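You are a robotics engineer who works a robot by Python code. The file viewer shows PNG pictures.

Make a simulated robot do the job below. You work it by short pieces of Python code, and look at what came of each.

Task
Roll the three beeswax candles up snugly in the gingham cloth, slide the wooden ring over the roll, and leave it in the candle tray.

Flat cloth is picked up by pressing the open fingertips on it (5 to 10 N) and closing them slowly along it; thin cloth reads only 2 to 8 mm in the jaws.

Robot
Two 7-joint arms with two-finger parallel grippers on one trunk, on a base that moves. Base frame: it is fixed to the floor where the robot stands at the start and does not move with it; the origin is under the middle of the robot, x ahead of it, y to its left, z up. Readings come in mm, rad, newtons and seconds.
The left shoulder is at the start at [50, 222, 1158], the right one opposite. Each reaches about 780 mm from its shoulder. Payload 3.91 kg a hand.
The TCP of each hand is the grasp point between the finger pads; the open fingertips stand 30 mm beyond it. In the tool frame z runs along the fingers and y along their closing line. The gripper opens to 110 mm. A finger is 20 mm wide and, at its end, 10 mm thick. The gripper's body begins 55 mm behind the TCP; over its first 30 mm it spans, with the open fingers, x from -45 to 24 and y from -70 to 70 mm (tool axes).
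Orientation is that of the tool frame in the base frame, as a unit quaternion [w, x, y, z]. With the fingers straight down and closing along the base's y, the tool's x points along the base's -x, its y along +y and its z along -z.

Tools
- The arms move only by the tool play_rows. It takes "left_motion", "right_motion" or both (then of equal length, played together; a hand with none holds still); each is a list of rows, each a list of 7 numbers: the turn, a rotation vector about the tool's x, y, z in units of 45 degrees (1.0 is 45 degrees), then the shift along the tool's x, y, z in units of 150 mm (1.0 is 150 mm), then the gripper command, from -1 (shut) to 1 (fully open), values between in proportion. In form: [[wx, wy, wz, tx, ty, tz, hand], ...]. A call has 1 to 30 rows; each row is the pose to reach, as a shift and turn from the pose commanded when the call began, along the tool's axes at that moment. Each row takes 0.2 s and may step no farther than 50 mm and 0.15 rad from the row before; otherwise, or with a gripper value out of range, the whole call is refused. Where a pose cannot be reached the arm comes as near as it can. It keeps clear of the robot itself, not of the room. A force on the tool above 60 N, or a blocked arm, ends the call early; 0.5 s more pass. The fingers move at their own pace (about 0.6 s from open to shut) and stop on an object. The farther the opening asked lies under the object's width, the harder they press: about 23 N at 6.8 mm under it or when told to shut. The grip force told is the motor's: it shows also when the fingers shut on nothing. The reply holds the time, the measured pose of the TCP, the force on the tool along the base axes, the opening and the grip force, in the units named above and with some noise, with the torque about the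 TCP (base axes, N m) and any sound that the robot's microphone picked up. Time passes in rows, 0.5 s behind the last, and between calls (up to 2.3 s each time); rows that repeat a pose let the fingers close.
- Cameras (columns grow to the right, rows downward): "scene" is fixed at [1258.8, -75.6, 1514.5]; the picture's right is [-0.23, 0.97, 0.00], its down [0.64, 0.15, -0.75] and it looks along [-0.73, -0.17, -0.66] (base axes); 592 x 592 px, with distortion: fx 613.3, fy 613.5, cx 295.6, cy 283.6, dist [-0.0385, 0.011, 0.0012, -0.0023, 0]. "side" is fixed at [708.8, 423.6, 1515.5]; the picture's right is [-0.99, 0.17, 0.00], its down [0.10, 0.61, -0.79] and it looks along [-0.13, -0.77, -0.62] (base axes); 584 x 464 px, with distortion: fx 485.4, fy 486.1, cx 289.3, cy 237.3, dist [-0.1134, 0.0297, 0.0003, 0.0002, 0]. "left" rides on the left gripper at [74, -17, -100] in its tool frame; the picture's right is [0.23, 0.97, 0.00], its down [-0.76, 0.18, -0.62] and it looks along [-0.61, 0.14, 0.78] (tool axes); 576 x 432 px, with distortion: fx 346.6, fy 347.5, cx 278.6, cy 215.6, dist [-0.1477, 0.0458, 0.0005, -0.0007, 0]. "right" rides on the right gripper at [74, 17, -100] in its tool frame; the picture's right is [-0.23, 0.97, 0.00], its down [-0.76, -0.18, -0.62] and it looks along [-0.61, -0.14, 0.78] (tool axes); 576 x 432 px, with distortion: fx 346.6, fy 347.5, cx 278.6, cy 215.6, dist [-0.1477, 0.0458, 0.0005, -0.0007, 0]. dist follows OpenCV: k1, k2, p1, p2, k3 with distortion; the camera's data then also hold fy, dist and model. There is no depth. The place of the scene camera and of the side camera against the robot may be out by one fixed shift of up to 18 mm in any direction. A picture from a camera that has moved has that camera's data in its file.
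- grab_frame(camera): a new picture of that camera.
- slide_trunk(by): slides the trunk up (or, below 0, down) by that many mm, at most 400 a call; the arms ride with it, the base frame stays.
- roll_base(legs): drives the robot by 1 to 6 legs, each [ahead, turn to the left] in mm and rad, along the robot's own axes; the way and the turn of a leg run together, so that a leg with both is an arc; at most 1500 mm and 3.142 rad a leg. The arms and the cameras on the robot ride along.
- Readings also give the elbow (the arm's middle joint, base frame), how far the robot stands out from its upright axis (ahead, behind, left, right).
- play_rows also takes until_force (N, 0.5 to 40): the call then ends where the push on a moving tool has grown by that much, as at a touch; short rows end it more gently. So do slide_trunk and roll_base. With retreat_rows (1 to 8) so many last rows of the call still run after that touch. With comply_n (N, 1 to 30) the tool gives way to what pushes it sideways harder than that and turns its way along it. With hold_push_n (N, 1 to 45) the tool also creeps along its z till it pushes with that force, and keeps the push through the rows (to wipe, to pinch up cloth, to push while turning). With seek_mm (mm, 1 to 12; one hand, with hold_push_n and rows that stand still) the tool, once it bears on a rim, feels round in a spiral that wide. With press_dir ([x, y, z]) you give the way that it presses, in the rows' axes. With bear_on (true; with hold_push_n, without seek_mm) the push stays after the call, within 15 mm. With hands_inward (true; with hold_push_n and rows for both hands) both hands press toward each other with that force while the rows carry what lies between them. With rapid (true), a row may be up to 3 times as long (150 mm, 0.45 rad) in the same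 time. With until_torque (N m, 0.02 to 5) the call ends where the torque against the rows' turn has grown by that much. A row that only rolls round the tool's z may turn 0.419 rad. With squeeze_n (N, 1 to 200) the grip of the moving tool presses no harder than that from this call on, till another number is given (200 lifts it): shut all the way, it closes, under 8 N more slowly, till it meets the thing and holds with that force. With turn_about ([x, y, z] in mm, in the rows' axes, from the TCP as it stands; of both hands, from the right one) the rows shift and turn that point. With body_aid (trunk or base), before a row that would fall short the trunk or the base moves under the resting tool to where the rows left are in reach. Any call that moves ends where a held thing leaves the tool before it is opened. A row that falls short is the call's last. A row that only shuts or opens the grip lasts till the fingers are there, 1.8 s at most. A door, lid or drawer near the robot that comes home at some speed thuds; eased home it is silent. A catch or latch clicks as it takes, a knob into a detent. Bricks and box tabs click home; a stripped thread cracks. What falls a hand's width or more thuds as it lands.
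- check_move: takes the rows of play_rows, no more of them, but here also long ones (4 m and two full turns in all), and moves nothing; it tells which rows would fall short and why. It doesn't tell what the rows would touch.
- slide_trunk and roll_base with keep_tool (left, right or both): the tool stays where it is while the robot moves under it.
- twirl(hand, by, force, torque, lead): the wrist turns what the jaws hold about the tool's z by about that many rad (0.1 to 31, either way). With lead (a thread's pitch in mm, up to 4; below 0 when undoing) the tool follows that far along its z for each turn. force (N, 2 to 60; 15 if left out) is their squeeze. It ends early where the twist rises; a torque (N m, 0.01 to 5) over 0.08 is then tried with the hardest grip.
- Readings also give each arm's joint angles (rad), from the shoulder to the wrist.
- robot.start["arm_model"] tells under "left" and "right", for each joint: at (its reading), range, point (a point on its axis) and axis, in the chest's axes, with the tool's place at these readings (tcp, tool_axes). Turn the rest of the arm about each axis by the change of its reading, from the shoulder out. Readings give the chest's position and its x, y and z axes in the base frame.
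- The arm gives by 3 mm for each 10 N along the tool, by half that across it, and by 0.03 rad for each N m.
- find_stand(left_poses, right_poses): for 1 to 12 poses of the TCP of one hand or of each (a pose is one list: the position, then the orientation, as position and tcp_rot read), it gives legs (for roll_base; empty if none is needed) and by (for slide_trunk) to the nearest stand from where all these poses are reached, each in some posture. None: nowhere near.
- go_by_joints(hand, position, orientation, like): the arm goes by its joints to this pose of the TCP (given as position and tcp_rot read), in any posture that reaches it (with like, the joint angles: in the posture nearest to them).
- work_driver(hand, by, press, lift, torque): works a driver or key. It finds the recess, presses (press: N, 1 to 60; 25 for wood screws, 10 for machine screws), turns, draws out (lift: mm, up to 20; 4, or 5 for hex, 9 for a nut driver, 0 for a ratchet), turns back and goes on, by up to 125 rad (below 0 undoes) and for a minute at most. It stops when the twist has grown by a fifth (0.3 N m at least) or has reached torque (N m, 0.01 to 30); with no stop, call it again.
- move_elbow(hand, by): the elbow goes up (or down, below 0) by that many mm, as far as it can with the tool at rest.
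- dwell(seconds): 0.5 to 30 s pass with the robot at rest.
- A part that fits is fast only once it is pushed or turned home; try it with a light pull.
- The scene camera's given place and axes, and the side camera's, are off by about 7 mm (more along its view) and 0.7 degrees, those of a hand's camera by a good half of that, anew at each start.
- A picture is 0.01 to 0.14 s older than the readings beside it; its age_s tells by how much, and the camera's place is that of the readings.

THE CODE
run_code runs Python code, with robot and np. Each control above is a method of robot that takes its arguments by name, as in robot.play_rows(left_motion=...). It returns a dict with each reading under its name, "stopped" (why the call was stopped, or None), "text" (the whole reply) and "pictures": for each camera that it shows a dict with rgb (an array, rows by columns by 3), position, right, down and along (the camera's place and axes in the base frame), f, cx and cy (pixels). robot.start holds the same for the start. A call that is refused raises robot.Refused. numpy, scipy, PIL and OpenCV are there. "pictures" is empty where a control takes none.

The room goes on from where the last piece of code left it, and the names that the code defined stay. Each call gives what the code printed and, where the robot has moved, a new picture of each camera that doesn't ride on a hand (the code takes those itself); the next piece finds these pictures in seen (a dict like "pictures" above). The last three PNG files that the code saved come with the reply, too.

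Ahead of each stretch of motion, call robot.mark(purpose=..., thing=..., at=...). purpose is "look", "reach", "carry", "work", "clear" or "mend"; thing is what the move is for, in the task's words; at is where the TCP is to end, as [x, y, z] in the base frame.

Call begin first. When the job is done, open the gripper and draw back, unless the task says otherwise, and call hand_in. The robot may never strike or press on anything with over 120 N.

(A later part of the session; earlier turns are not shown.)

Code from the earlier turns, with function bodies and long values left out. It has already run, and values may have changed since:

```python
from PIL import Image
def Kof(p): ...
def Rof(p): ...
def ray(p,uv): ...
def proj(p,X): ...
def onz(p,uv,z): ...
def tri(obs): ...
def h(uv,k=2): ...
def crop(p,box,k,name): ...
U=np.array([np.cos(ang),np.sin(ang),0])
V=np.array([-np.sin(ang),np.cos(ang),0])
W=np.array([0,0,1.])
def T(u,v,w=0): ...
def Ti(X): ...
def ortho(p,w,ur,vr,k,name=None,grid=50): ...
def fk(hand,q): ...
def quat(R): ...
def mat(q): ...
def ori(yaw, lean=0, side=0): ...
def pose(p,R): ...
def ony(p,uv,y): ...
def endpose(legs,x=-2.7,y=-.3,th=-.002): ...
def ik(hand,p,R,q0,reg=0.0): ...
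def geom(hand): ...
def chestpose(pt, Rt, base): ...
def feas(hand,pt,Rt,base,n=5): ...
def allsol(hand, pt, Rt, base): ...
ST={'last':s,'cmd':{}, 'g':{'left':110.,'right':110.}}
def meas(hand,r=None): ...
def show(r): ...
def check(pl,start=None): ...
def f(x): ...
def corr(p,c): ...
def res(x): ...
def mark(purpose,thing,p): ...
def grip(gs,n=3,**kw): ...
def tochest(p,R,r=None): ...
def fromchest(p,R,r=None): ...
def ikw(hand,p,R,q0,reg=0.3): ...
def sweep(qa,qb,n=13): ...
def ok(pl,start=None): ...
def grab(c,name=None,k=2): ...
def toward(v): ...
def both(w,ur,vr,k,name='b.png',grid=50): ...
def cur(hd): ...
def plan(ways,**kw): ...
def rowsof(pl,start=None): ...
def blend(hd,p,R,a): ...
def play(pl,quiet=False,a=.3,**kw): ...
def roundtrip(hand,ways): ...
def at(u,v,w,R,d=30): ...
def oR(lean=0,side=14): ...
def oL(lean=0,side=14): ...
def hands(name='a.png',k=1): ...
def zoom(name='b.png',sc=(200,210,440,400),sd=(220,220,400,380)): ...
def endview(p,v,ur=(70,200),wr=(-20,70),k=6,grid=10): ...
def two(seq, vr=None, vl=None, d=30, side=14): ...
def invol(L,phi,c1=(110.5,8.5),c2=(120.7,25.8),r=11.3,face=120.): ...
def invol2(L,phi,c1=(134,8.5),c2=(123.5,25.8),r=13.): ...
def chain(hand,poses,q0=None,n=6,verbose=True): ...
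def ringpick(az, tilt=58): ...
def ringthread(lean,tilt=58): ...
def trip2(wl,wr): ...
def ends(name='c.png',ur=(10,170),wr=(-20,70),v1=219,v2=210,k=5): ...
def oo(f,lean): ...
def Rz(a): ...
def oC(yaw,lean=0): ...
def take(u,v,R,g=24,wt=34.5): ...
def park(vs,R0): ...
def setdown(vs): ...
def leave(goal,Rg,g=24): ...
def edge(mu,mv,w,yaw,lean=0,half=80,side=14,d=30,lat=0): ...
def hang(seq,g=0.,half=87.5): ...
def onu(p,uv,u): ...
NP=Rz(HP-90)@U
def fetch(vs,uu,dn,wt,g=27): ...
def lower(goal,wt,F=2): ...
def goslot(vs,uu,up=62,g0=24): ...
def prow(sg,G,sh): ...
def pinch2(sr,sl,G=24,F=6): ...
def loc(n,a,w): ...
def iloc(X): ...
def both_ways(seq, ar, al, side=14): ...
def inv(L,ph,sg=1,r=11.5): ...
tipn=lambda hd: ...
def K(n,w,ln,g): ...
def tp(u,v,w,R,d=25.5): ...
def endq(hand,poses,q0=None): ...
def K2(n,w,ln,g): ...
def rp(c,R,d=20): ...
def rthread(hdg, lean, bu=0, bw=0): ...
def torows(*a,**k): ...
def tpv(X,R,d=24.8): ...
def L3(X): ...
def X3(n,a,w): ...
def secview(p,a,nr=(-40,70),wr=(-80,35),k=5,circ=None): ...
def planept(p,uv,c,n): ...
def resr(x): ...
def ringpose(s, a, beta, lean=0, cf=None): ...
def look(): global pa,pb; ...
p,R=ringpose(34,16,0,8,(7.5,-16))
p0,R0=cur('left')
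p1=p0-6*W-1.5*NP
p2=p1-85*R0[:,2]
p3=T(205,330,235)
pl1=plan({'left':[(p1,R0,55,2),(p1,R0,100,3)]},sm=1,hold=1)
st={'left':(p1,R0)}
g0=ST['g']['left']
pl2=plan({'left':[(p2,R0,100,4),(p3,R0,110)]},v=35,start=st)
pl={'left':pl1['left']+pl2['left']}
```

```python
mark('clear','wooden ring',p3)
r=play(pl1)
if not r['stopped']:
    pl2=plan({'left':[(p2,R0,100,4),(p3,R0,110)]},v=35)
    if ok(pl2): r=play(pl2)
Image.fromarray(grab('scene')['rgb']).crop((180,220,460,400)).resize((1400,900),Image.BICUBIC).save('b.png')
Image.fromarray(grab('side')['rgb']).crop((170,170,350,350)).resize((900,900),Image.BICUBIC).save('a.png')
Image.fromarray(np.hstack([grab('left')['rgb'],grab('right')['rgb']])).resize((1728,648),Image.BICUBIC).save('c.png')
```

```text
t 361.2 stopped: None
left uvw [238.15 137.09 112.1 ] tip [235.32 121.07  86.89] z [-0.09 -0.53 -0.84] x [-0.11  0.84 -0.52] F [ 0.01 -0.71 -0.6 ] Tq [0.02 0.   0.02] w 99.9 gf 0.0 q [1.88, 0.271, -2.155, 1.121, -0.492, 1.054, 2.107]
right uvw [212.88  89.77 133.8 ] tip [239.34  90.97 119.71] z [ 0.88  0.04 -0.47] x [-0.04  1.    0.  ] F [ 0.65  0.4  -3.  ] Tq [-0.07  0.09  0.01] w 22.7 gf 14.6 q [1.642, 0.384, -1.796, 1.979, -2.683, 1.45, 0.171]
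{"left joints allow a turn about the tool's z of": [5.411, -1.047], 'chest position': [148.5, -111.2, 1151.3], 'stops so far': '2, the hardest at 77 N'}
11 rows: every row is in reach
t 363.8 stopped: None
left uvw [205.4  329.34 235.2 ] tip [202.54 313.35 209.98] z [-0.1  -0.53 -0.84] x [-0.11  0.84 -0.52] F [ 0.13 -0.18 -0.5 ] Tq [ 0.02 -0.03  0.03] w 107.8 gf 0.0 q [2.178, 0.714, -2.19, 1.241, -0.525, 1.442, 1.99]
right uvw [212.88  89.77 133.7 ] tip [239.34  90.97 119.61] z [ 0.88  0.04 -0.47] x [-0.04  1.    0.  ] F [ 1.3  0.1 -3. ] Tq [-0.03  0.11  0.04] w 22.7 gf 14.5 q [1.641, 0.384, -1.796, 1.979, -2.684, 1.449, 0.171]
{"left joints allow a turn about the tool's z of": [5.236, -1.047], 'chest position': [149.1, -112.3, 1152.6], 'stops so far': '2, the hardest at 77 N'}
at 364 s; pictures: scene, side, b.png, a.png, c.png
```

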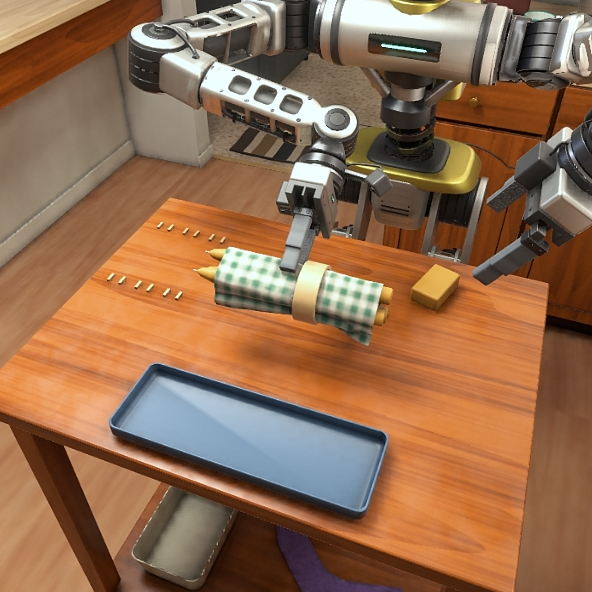

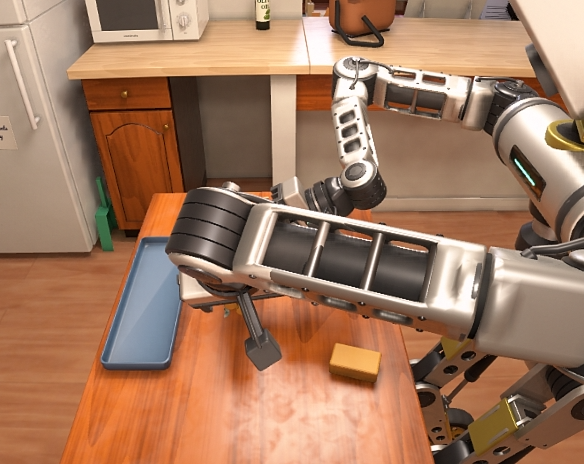

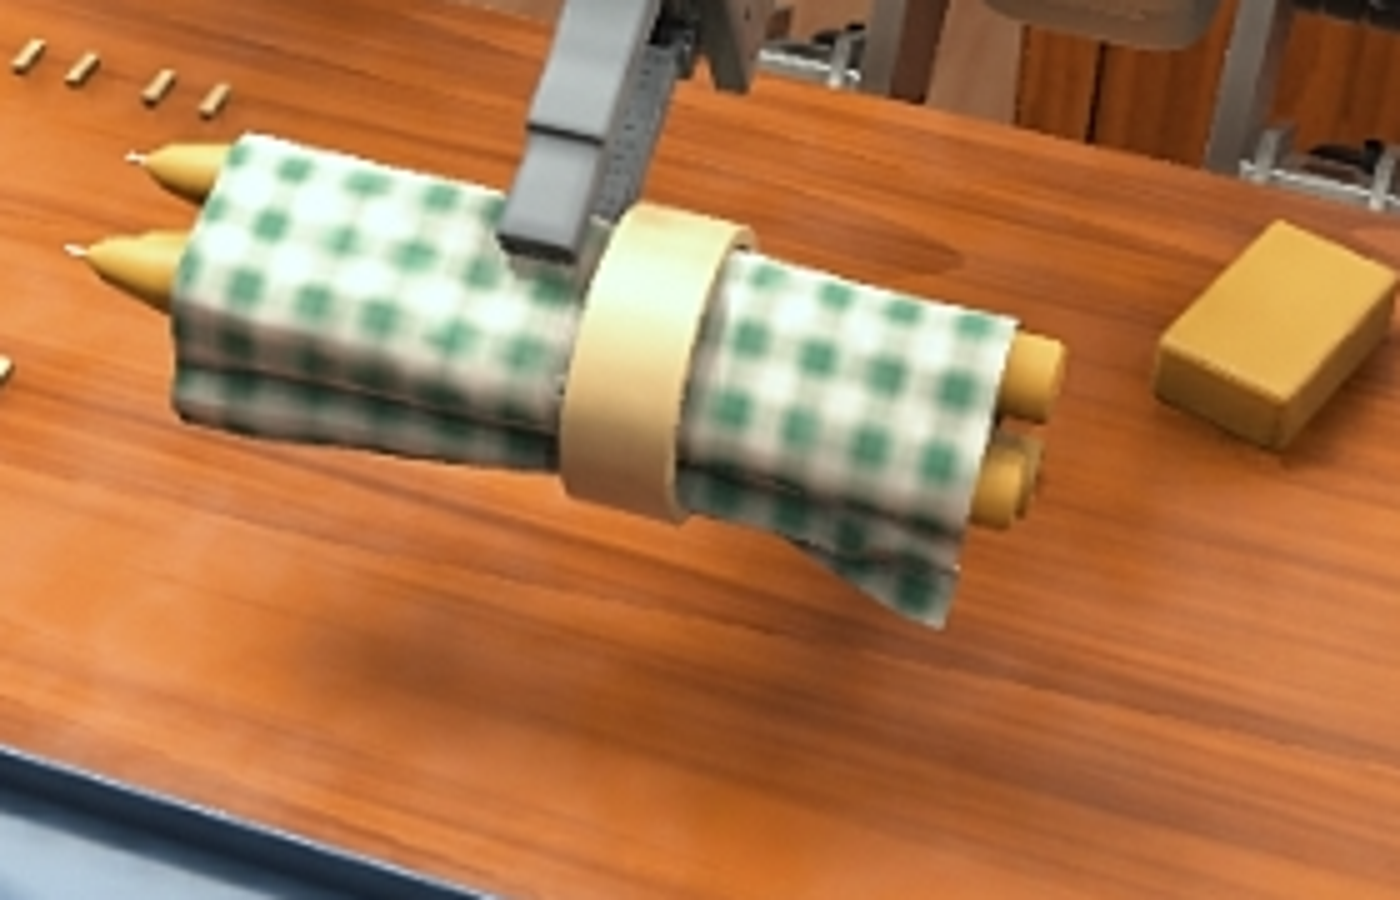

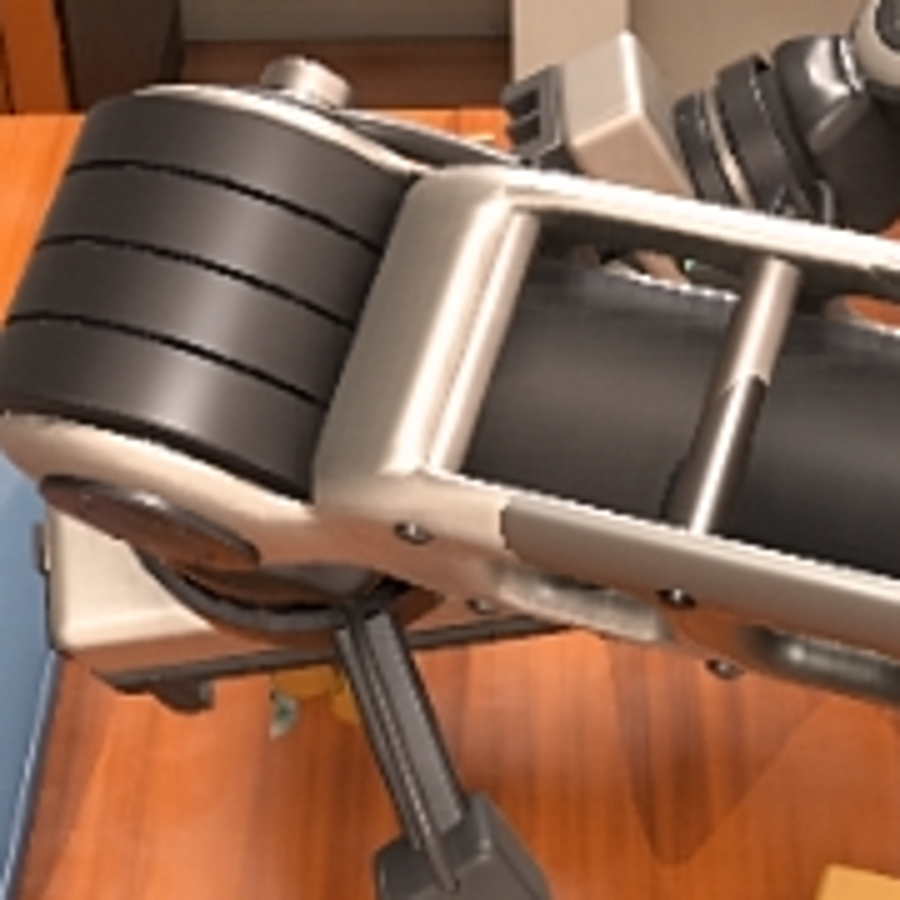

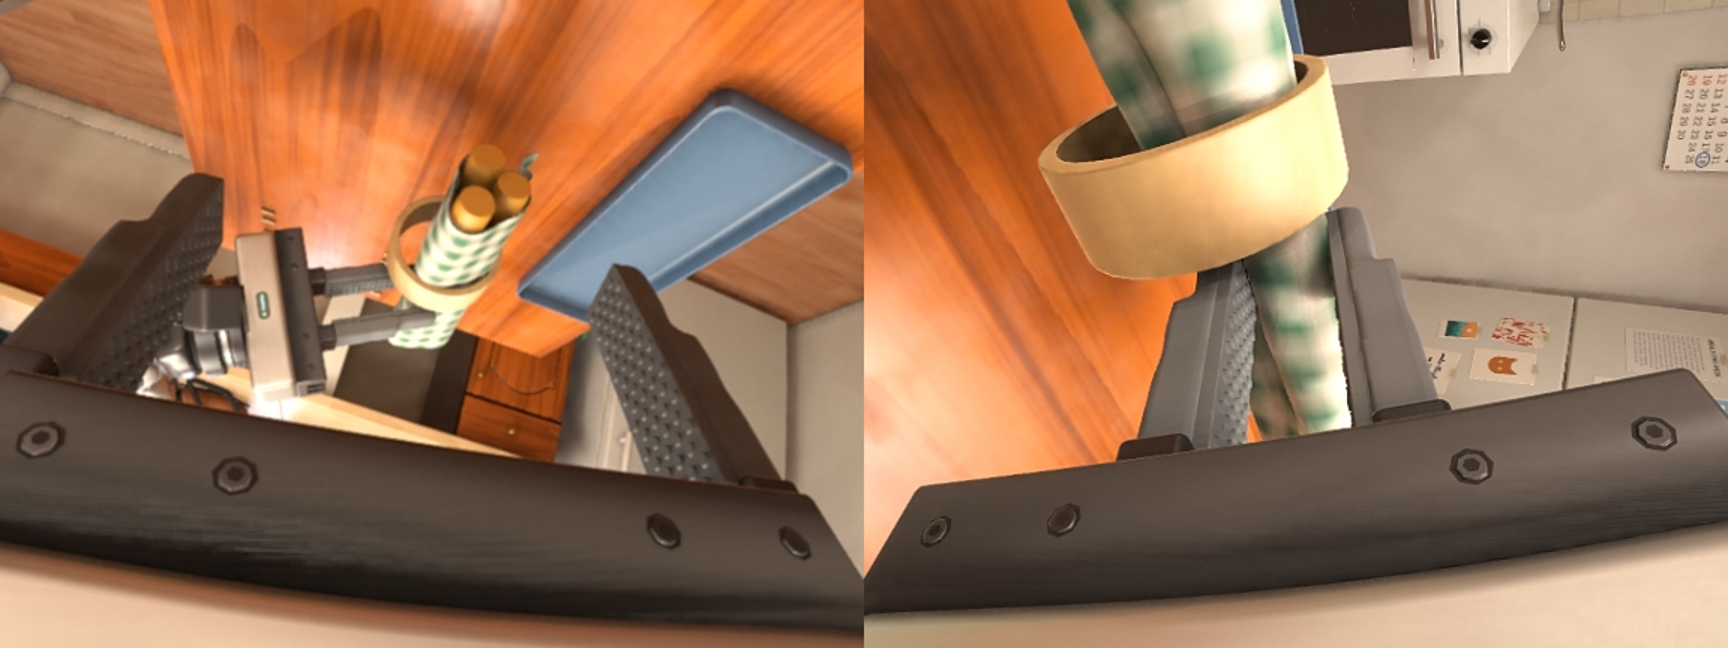

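```python
def way(v,uf,lean):
    return [(tp(300,v,116,oC(91,-52),24.8),oC(91,-52),0),(tp(360,v,106,oC(90,lean-9),24.8),oC(90,lean-9),0),(tp(uf-13,v,78,oC(90,lean),24.8),oC(90,lean),0),(tp(uf-1,v,48,oC(90,lean),24.8),oC(90,lean),0),(tp(uf,v,34,oC(90,lean),24.8),oC(90,lean),0)]
for v in (80,88,96):
  for uf,lean in [(398,-29),(402,-32),(402,-36)]:
    pl=plan({'right':way(v,uf,lean)},v=20,w=.07)
    print(v,uf,lean,len(pl['right']),check(pl)['text'][:200])
```

```text
14 rows: every row is in reach
80 398 -29 14 every row is in reach
14 rows: every row is in reach
80 402 -32 14 every row is in reach
14 rows: every row is in reach
80 402 -36 14 every row is in reach
14 rows: every row is in reach
88 398 -29 14 every row is in reach
14 rows: every row is in reach
88 402 -32 14 every row is in reach
14 rows: every row is in reach
88 402 -36 14 every row is in reach
14 rows: every row is in reach
96 398 -29 14 every row is in reach
14 rows: every row is in reach
96 402 -32 14 every row is in reach
14 rows: every row is in reach
96 402 -36 14 every row is in reach
at 364 s; pictures: scene, side
```

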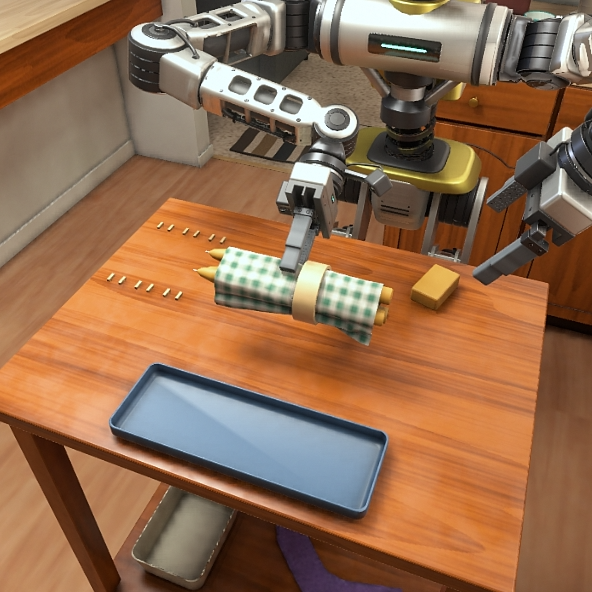

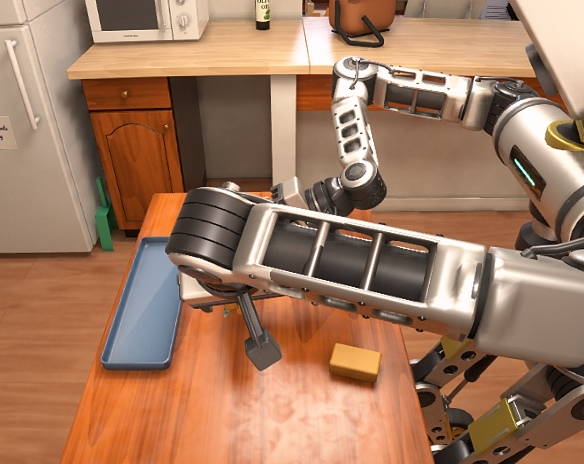

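```python
WY=way(92,402,-30)
pl=plan({'right':WY[:3]},v=14,w=.05,sm=3)
if ok(pl):
    mark('carry','roll of candles with the ring',tp(402,92,37,oC(90,-30),24.8))
    r=play(pl)
def pics():
    Image.fromarray(grab('scene')['rgb']).crop((100,300,400,530)).resize((1350,1035),Image.BICUBIC).save('b.png')
    Image.fromarray(grab('side')['rgb']).crop((80,200,260,380)).resize((900,900),Image.BICUBIC).save('a.png')
    Image.fromarray(np.hstack([grab('left')['rgb'][::-1,::-1],grab('right')['rgb']])).resize((1728,648),Image.BICUBIC).save('c.png')
pics()
```

```text
16 rows: every row is in reach
t 367.6 stopped: None
left uvw [205.64 329.08 235.  ] tip [202.74 313.11 209.77] z [-0.1  -0.53 -0.84] x [-0.11  0.85 -0.52] F [0.28 0.14 0.2 ] Tq [-0.02  0.01  0.04] w 107.8 gf 0.1 q [2.176, 0.712, -2.19, 1.239, -0.524, 1.442, 1.99]
right uvw [377.12  91.69  99.1 ] tip [392.19  91.74  73.16] z [ 0.5   0.   -0.86] x [-0.  1.  0.] F [-0.22 -0.54 -2.6 ] Tq [-0.04  0.09 -0.02] w 22.8 gf 14.9 q [1.569, -0.044, -1.588, 0.634, -1.908, 1.159, -0.819]
{"right joints allow a turn about the tool's z of": [3.84, -2.094], 'chest position': [149.2, -112.3, 1152.6], 'stops so far': '2, the hardest at 77 N'}
at 369 s; pictures: scene, side, b.png, a.png, c.png
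```

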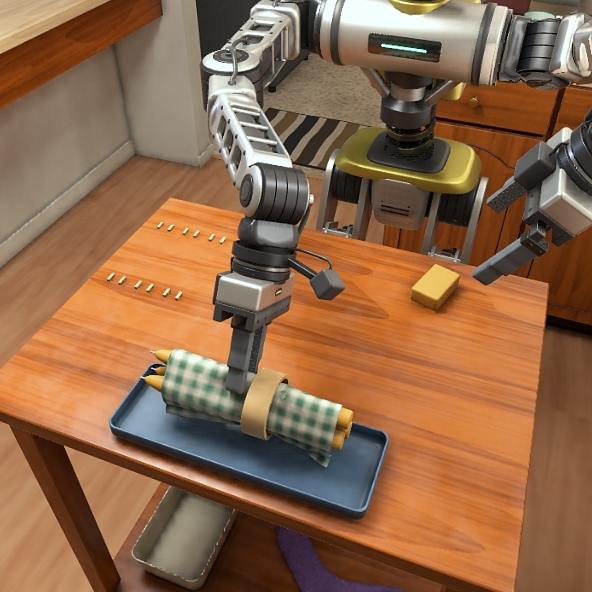

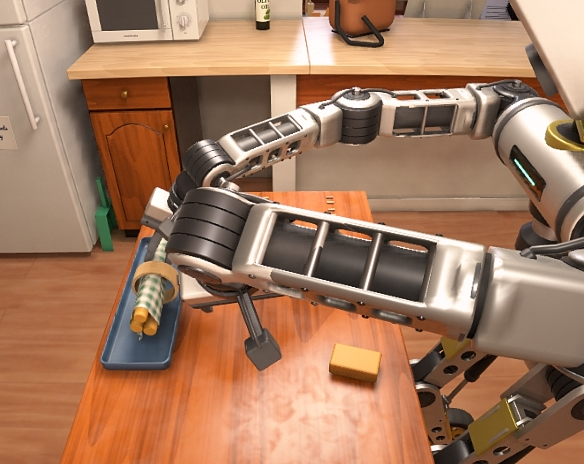

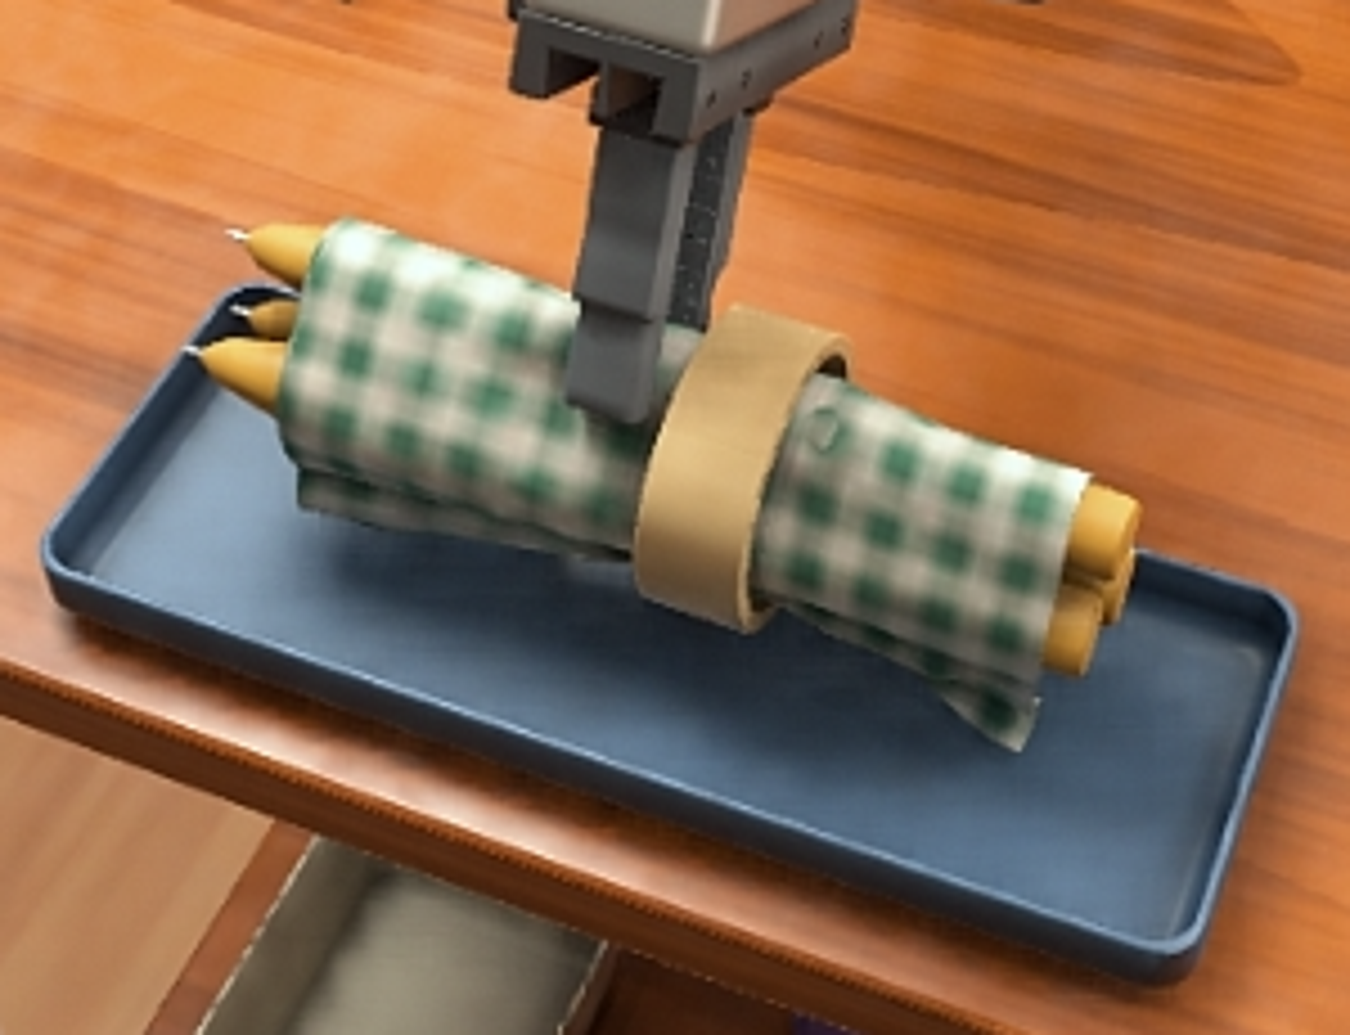

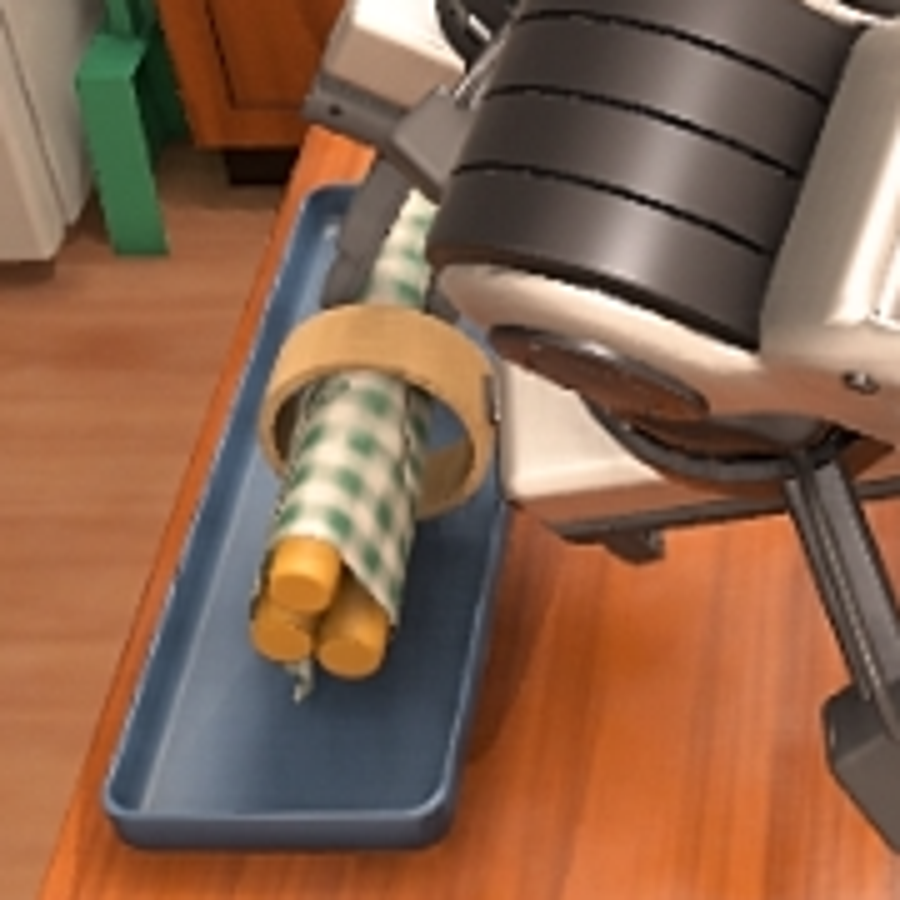

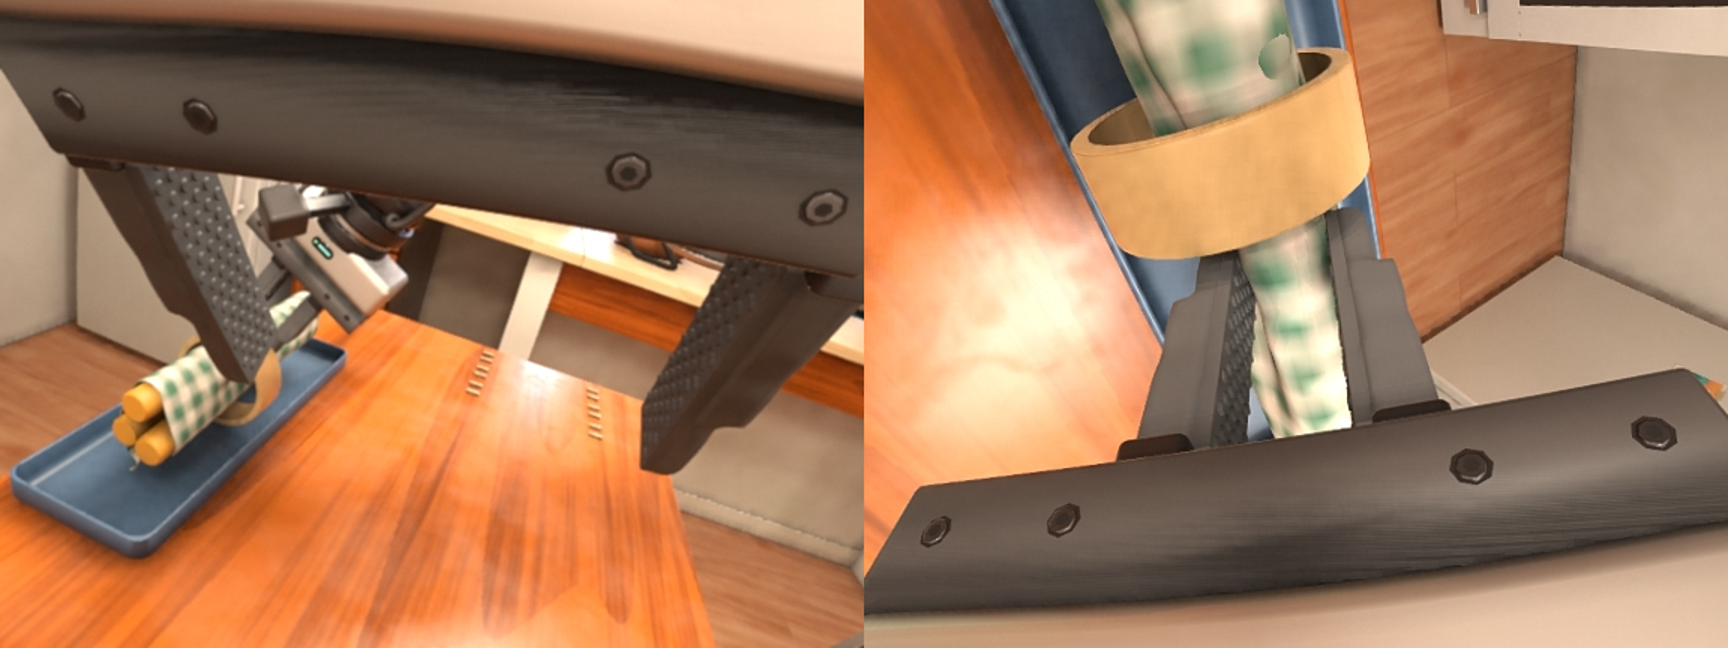

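```python
Rf=oC(90,-30)
ws=[(tp(399,92,64,Rf,24.8),Rf,0,3),(tp(405,92,48,Rf,24.8),Rf,0,4),(tp(406,92,32,Rf,24.8),Rf,0,7)]
pl=plan({'right':ws},sm=1.5)
if ok(pl):
    r=play(pl,until_force=3.5)
    q,Rq=meas('right');print('T',Ti(q+24.8*Rq[:,2]).round(1))
    pics()
else: print(check(pl)['text'])
```

```text
16 rows: every row is in reach
t 371.9 stopped: stopped in row 14 (right hand): the force on the tool changed by as much as was asked; the commanded pose now lies on the row's line, as far along as the tool got
left uvw [205.46 328.95 235.1 ] tip [202.56 312.98 209.87] z [-0.1  -0.53 -0.84] x [-0.11  0.85 -0.52] F [ 0.36 -0.35 -0.2 ] Tq [0.01 0.03 0.  ] w 107.8 gf 0.1 q [2.176, 0.712, -2.19, 1.239, -0.524, 1.442, 1.99]
right uvw [392.68  91.86  60.9 ] tip [407.71  91.85  34.94] z [ 0.5  -0.   -0.87] x [0. 1. 0.] F [0.43 0.47 0.3 ] Tq [ 0.01 -0.02 -0.01] w 22.7 gf 14.6 q [1.492, -0.211, -1.573, 0.274, -1.88, 1.045, -1.002]
{"right joints allow a turn about the tool's z of": [4.014, -1.92], 'chest position': [149.0, -112.3, 1152.6], 'stops so far': '2, the hardest at 77 N', 'stopped in row 14 (right hand)': "the force on the tool changed by as much as was asked; the commanded pose now lies on the row's line, as far along as the tool got"}
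T [405.1  91.9  39.4]
at 372 s; pictures: scene, side, b.png, a.png, c.png
```

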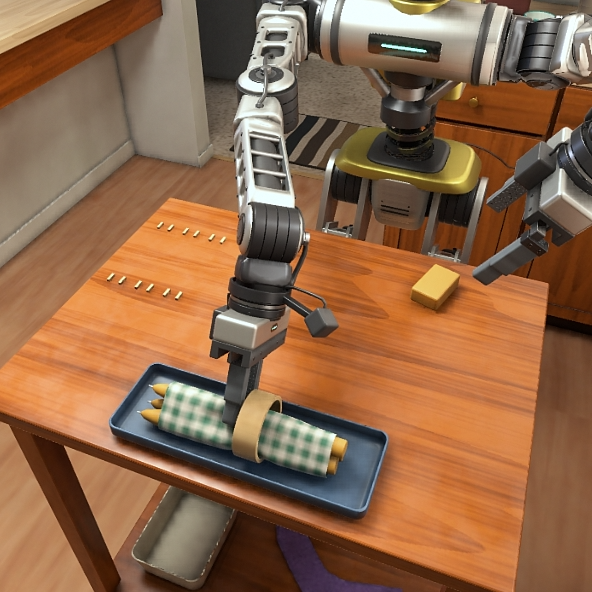

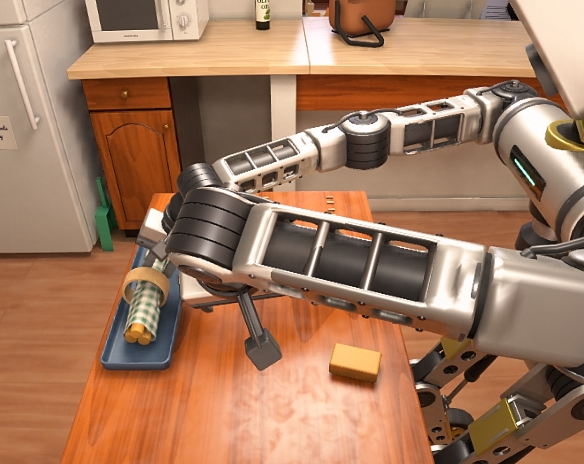

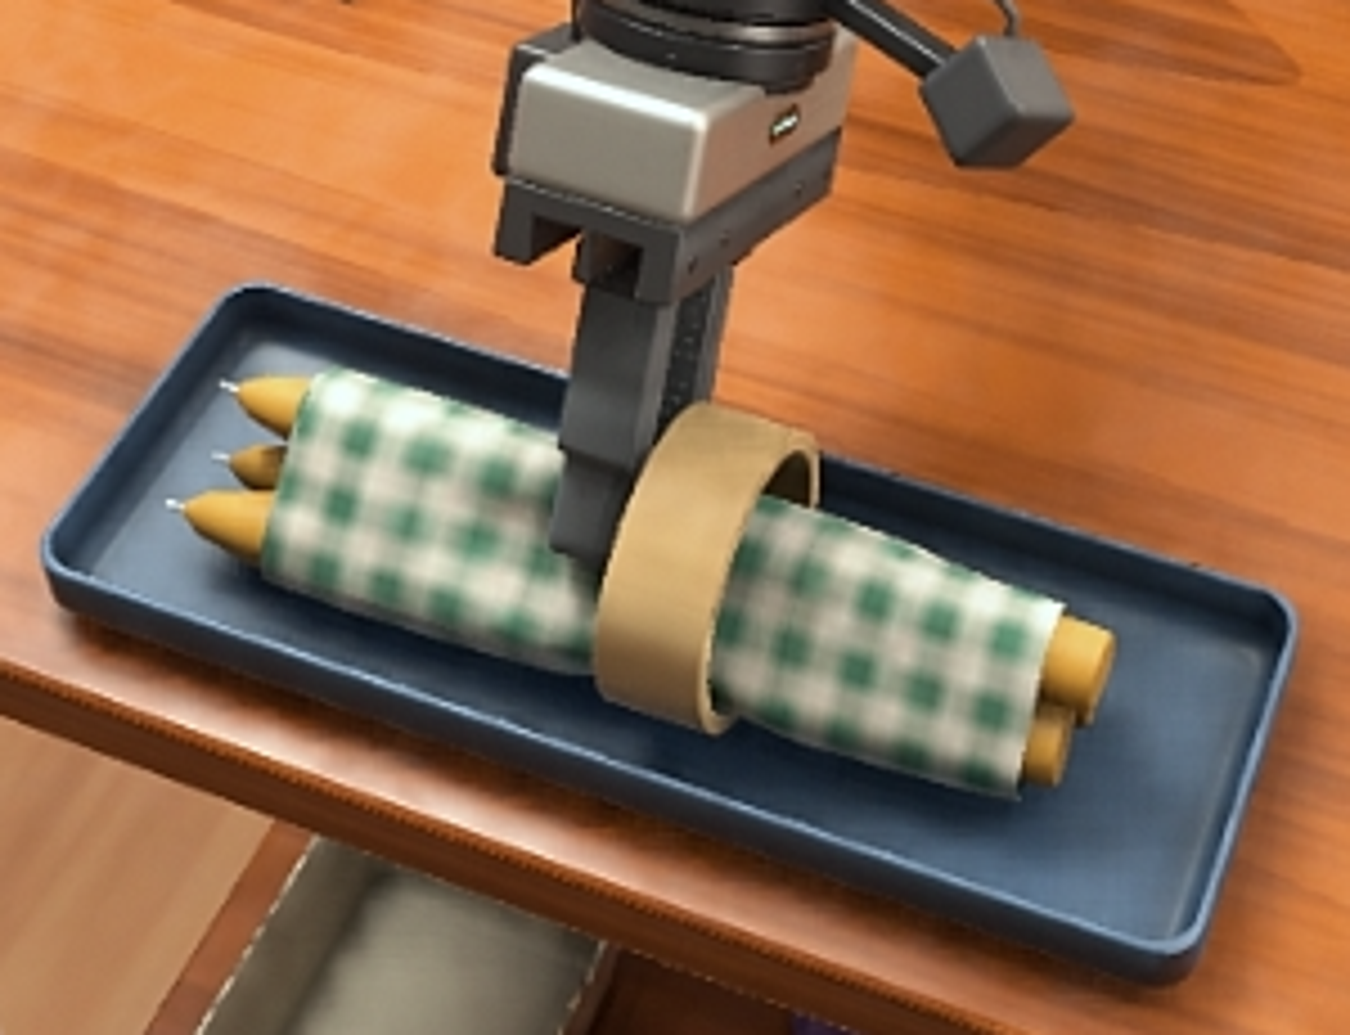

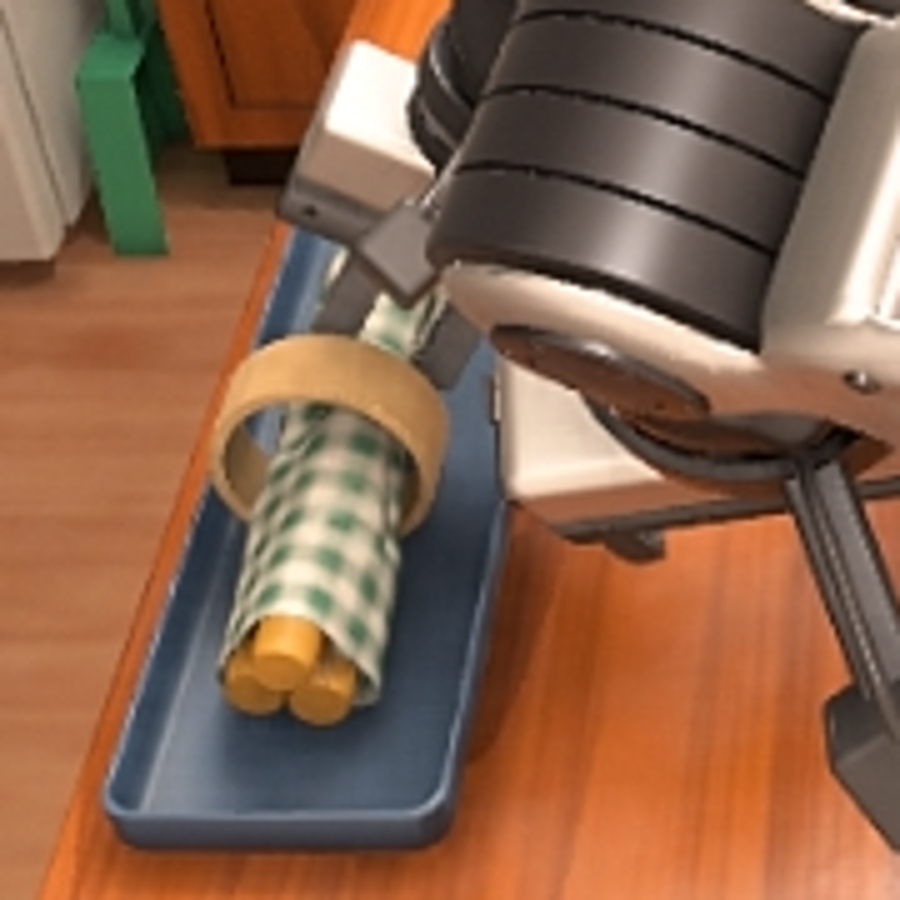

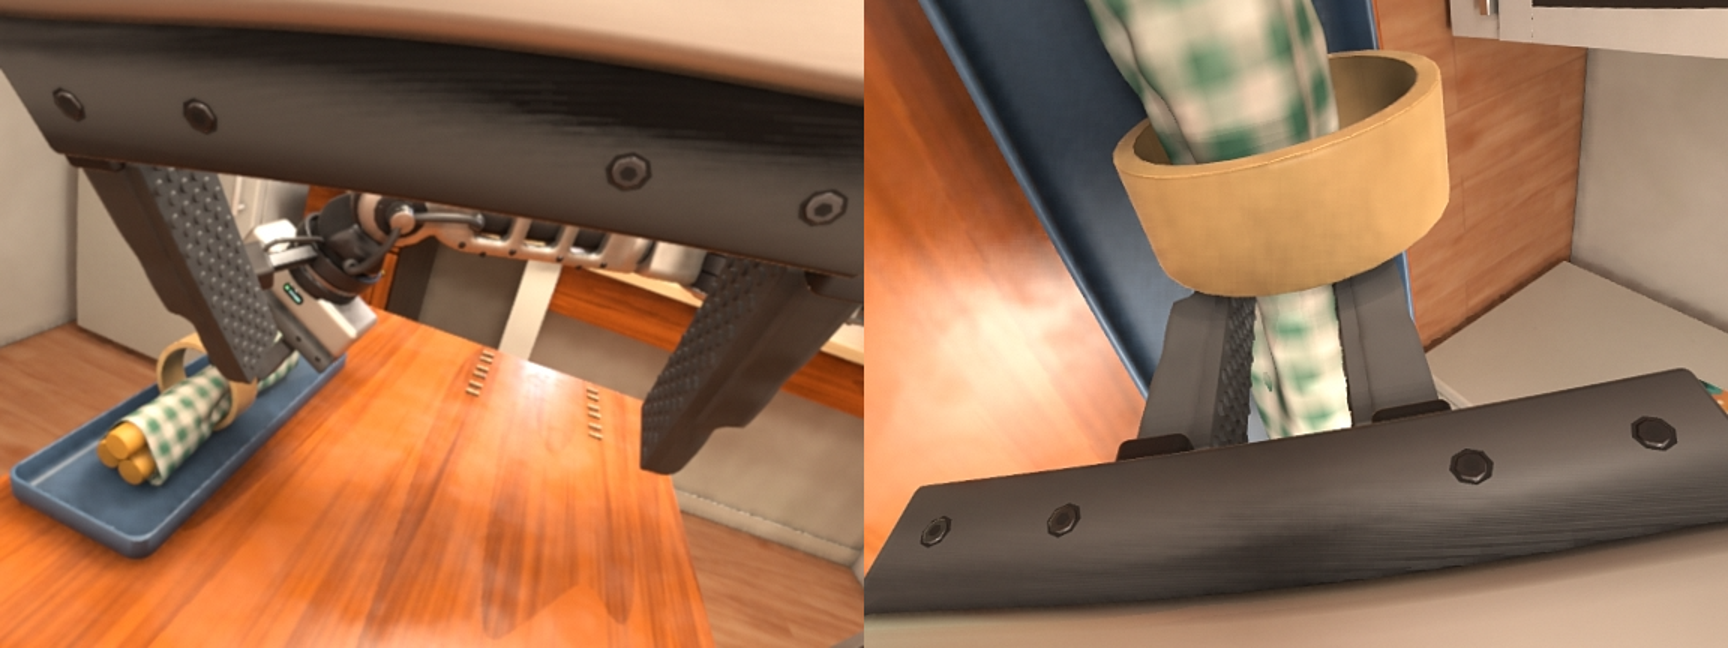

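```python
p0,R0=cur('right')
pe=T(255,-20,215);Re=oC(90,-36)
pl1={'right':[(p0,R0,g) for g in (20,26,30,30,30)]}
g0=ST['g']['right'];ST['g']['right']=30
def retreat(p0,R0):
    return plan({'right':[(p0-14*R0[:,2]+1.5*R0[:,1],R0,31,3),(p0-55*R0[:,2]+2*R0[:,1]-3*V,R0,45,3),(p0-100*R0[:,2]-12*V,R0,75,2),(pe,Re,110)]},v=35,sm=1.5,start={'right':(p0,R0)})
pl2=retreat(p0,R0);ST['g']['right']=g0
print('y axis',(np.array([U,V,W])@R0[:,1]).round(2))
if ok({'right':pl1['right']+pl2['right']}):
    mark('clear','roll of candles with the ring',pe)
    r=play(pl1)
    if not r['stopped']:
        r=play(retreat(*cur('right')))
    pics()
else: print(check({'right':pl1['right']+pl2['right']})['text'])
```

```text
y axis [ 0.87 -0.    0.5 ]
19 rows: every row is in reach
t 373.2 stopped: None
left uvw [205.36 328.93 235.2 ] tip [202.46 312.97 209.97] z [-0.1  -0.53 -0.84] x [-0.11  0.85 -0.52] F [ 1.15 -0.23 -0.4 ] Tq [-0.03  0.01 -0.02] w 107.8 gf 0.1 q [2.176, 0.712, -2.19, 1.239, -0.524, 1.442, 1.99]
right uvw [392.72  91.57  61.  ] tip [407.76  91.56  35.04] z [ 0.5  -0.   -0.87] x [0. 1. 0.] F [-0.13  0.18 -1.4 ] Tq [ 0.01  0.01 -0.02] w 30.4 gf 0.0 q [1.492, -0.211, -1.571, 0.272, -1.878, 1.045, -1.004]
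{"right joints allow a turn about the tool's z of": [4.014, -1.92], 'chest position': [148.9, -112.3, 1152.6], 'stops so far': '2, the hardest at 77 N'}
t 376.4 stopped: None
left uvw [205.35 329.03 235.1 ] tip [202.44 313.07 209.87] z [-0.1  -0.53 -0.84] x [-0.11  0.85 -0.52] F [-0.69 -0.11 -1.1 ] Tq [-0.01 -0.02  0.  ] w 107.8 gf 0.0 q [2.176, 0.712, -2.19, 1.239, -0.524, 1.442, 1.99]
right uvw [255.46 -20.72 215.  ] tip [273.14 -20.75 190.76] z [ 0.59 -0.   -0.81] x [-0.  1. -0.] F [-0.11  0.69  0.1 ] Tq [-0.    0.01  0.02] w 109.9 gf 0.0 q [1.798, 0.623, -1.541, 1.698, -1.925, 1.412, -0.475]
{"right joints allow a turn about the tool's z of": [4.014, -2.443], 'chest position': [148.9, -112.3, 1152.6], 'stops so far': '2, the hardest at 77 N'}
at 376 s; pictures: scene, side, b.png, a.png, c.png
```

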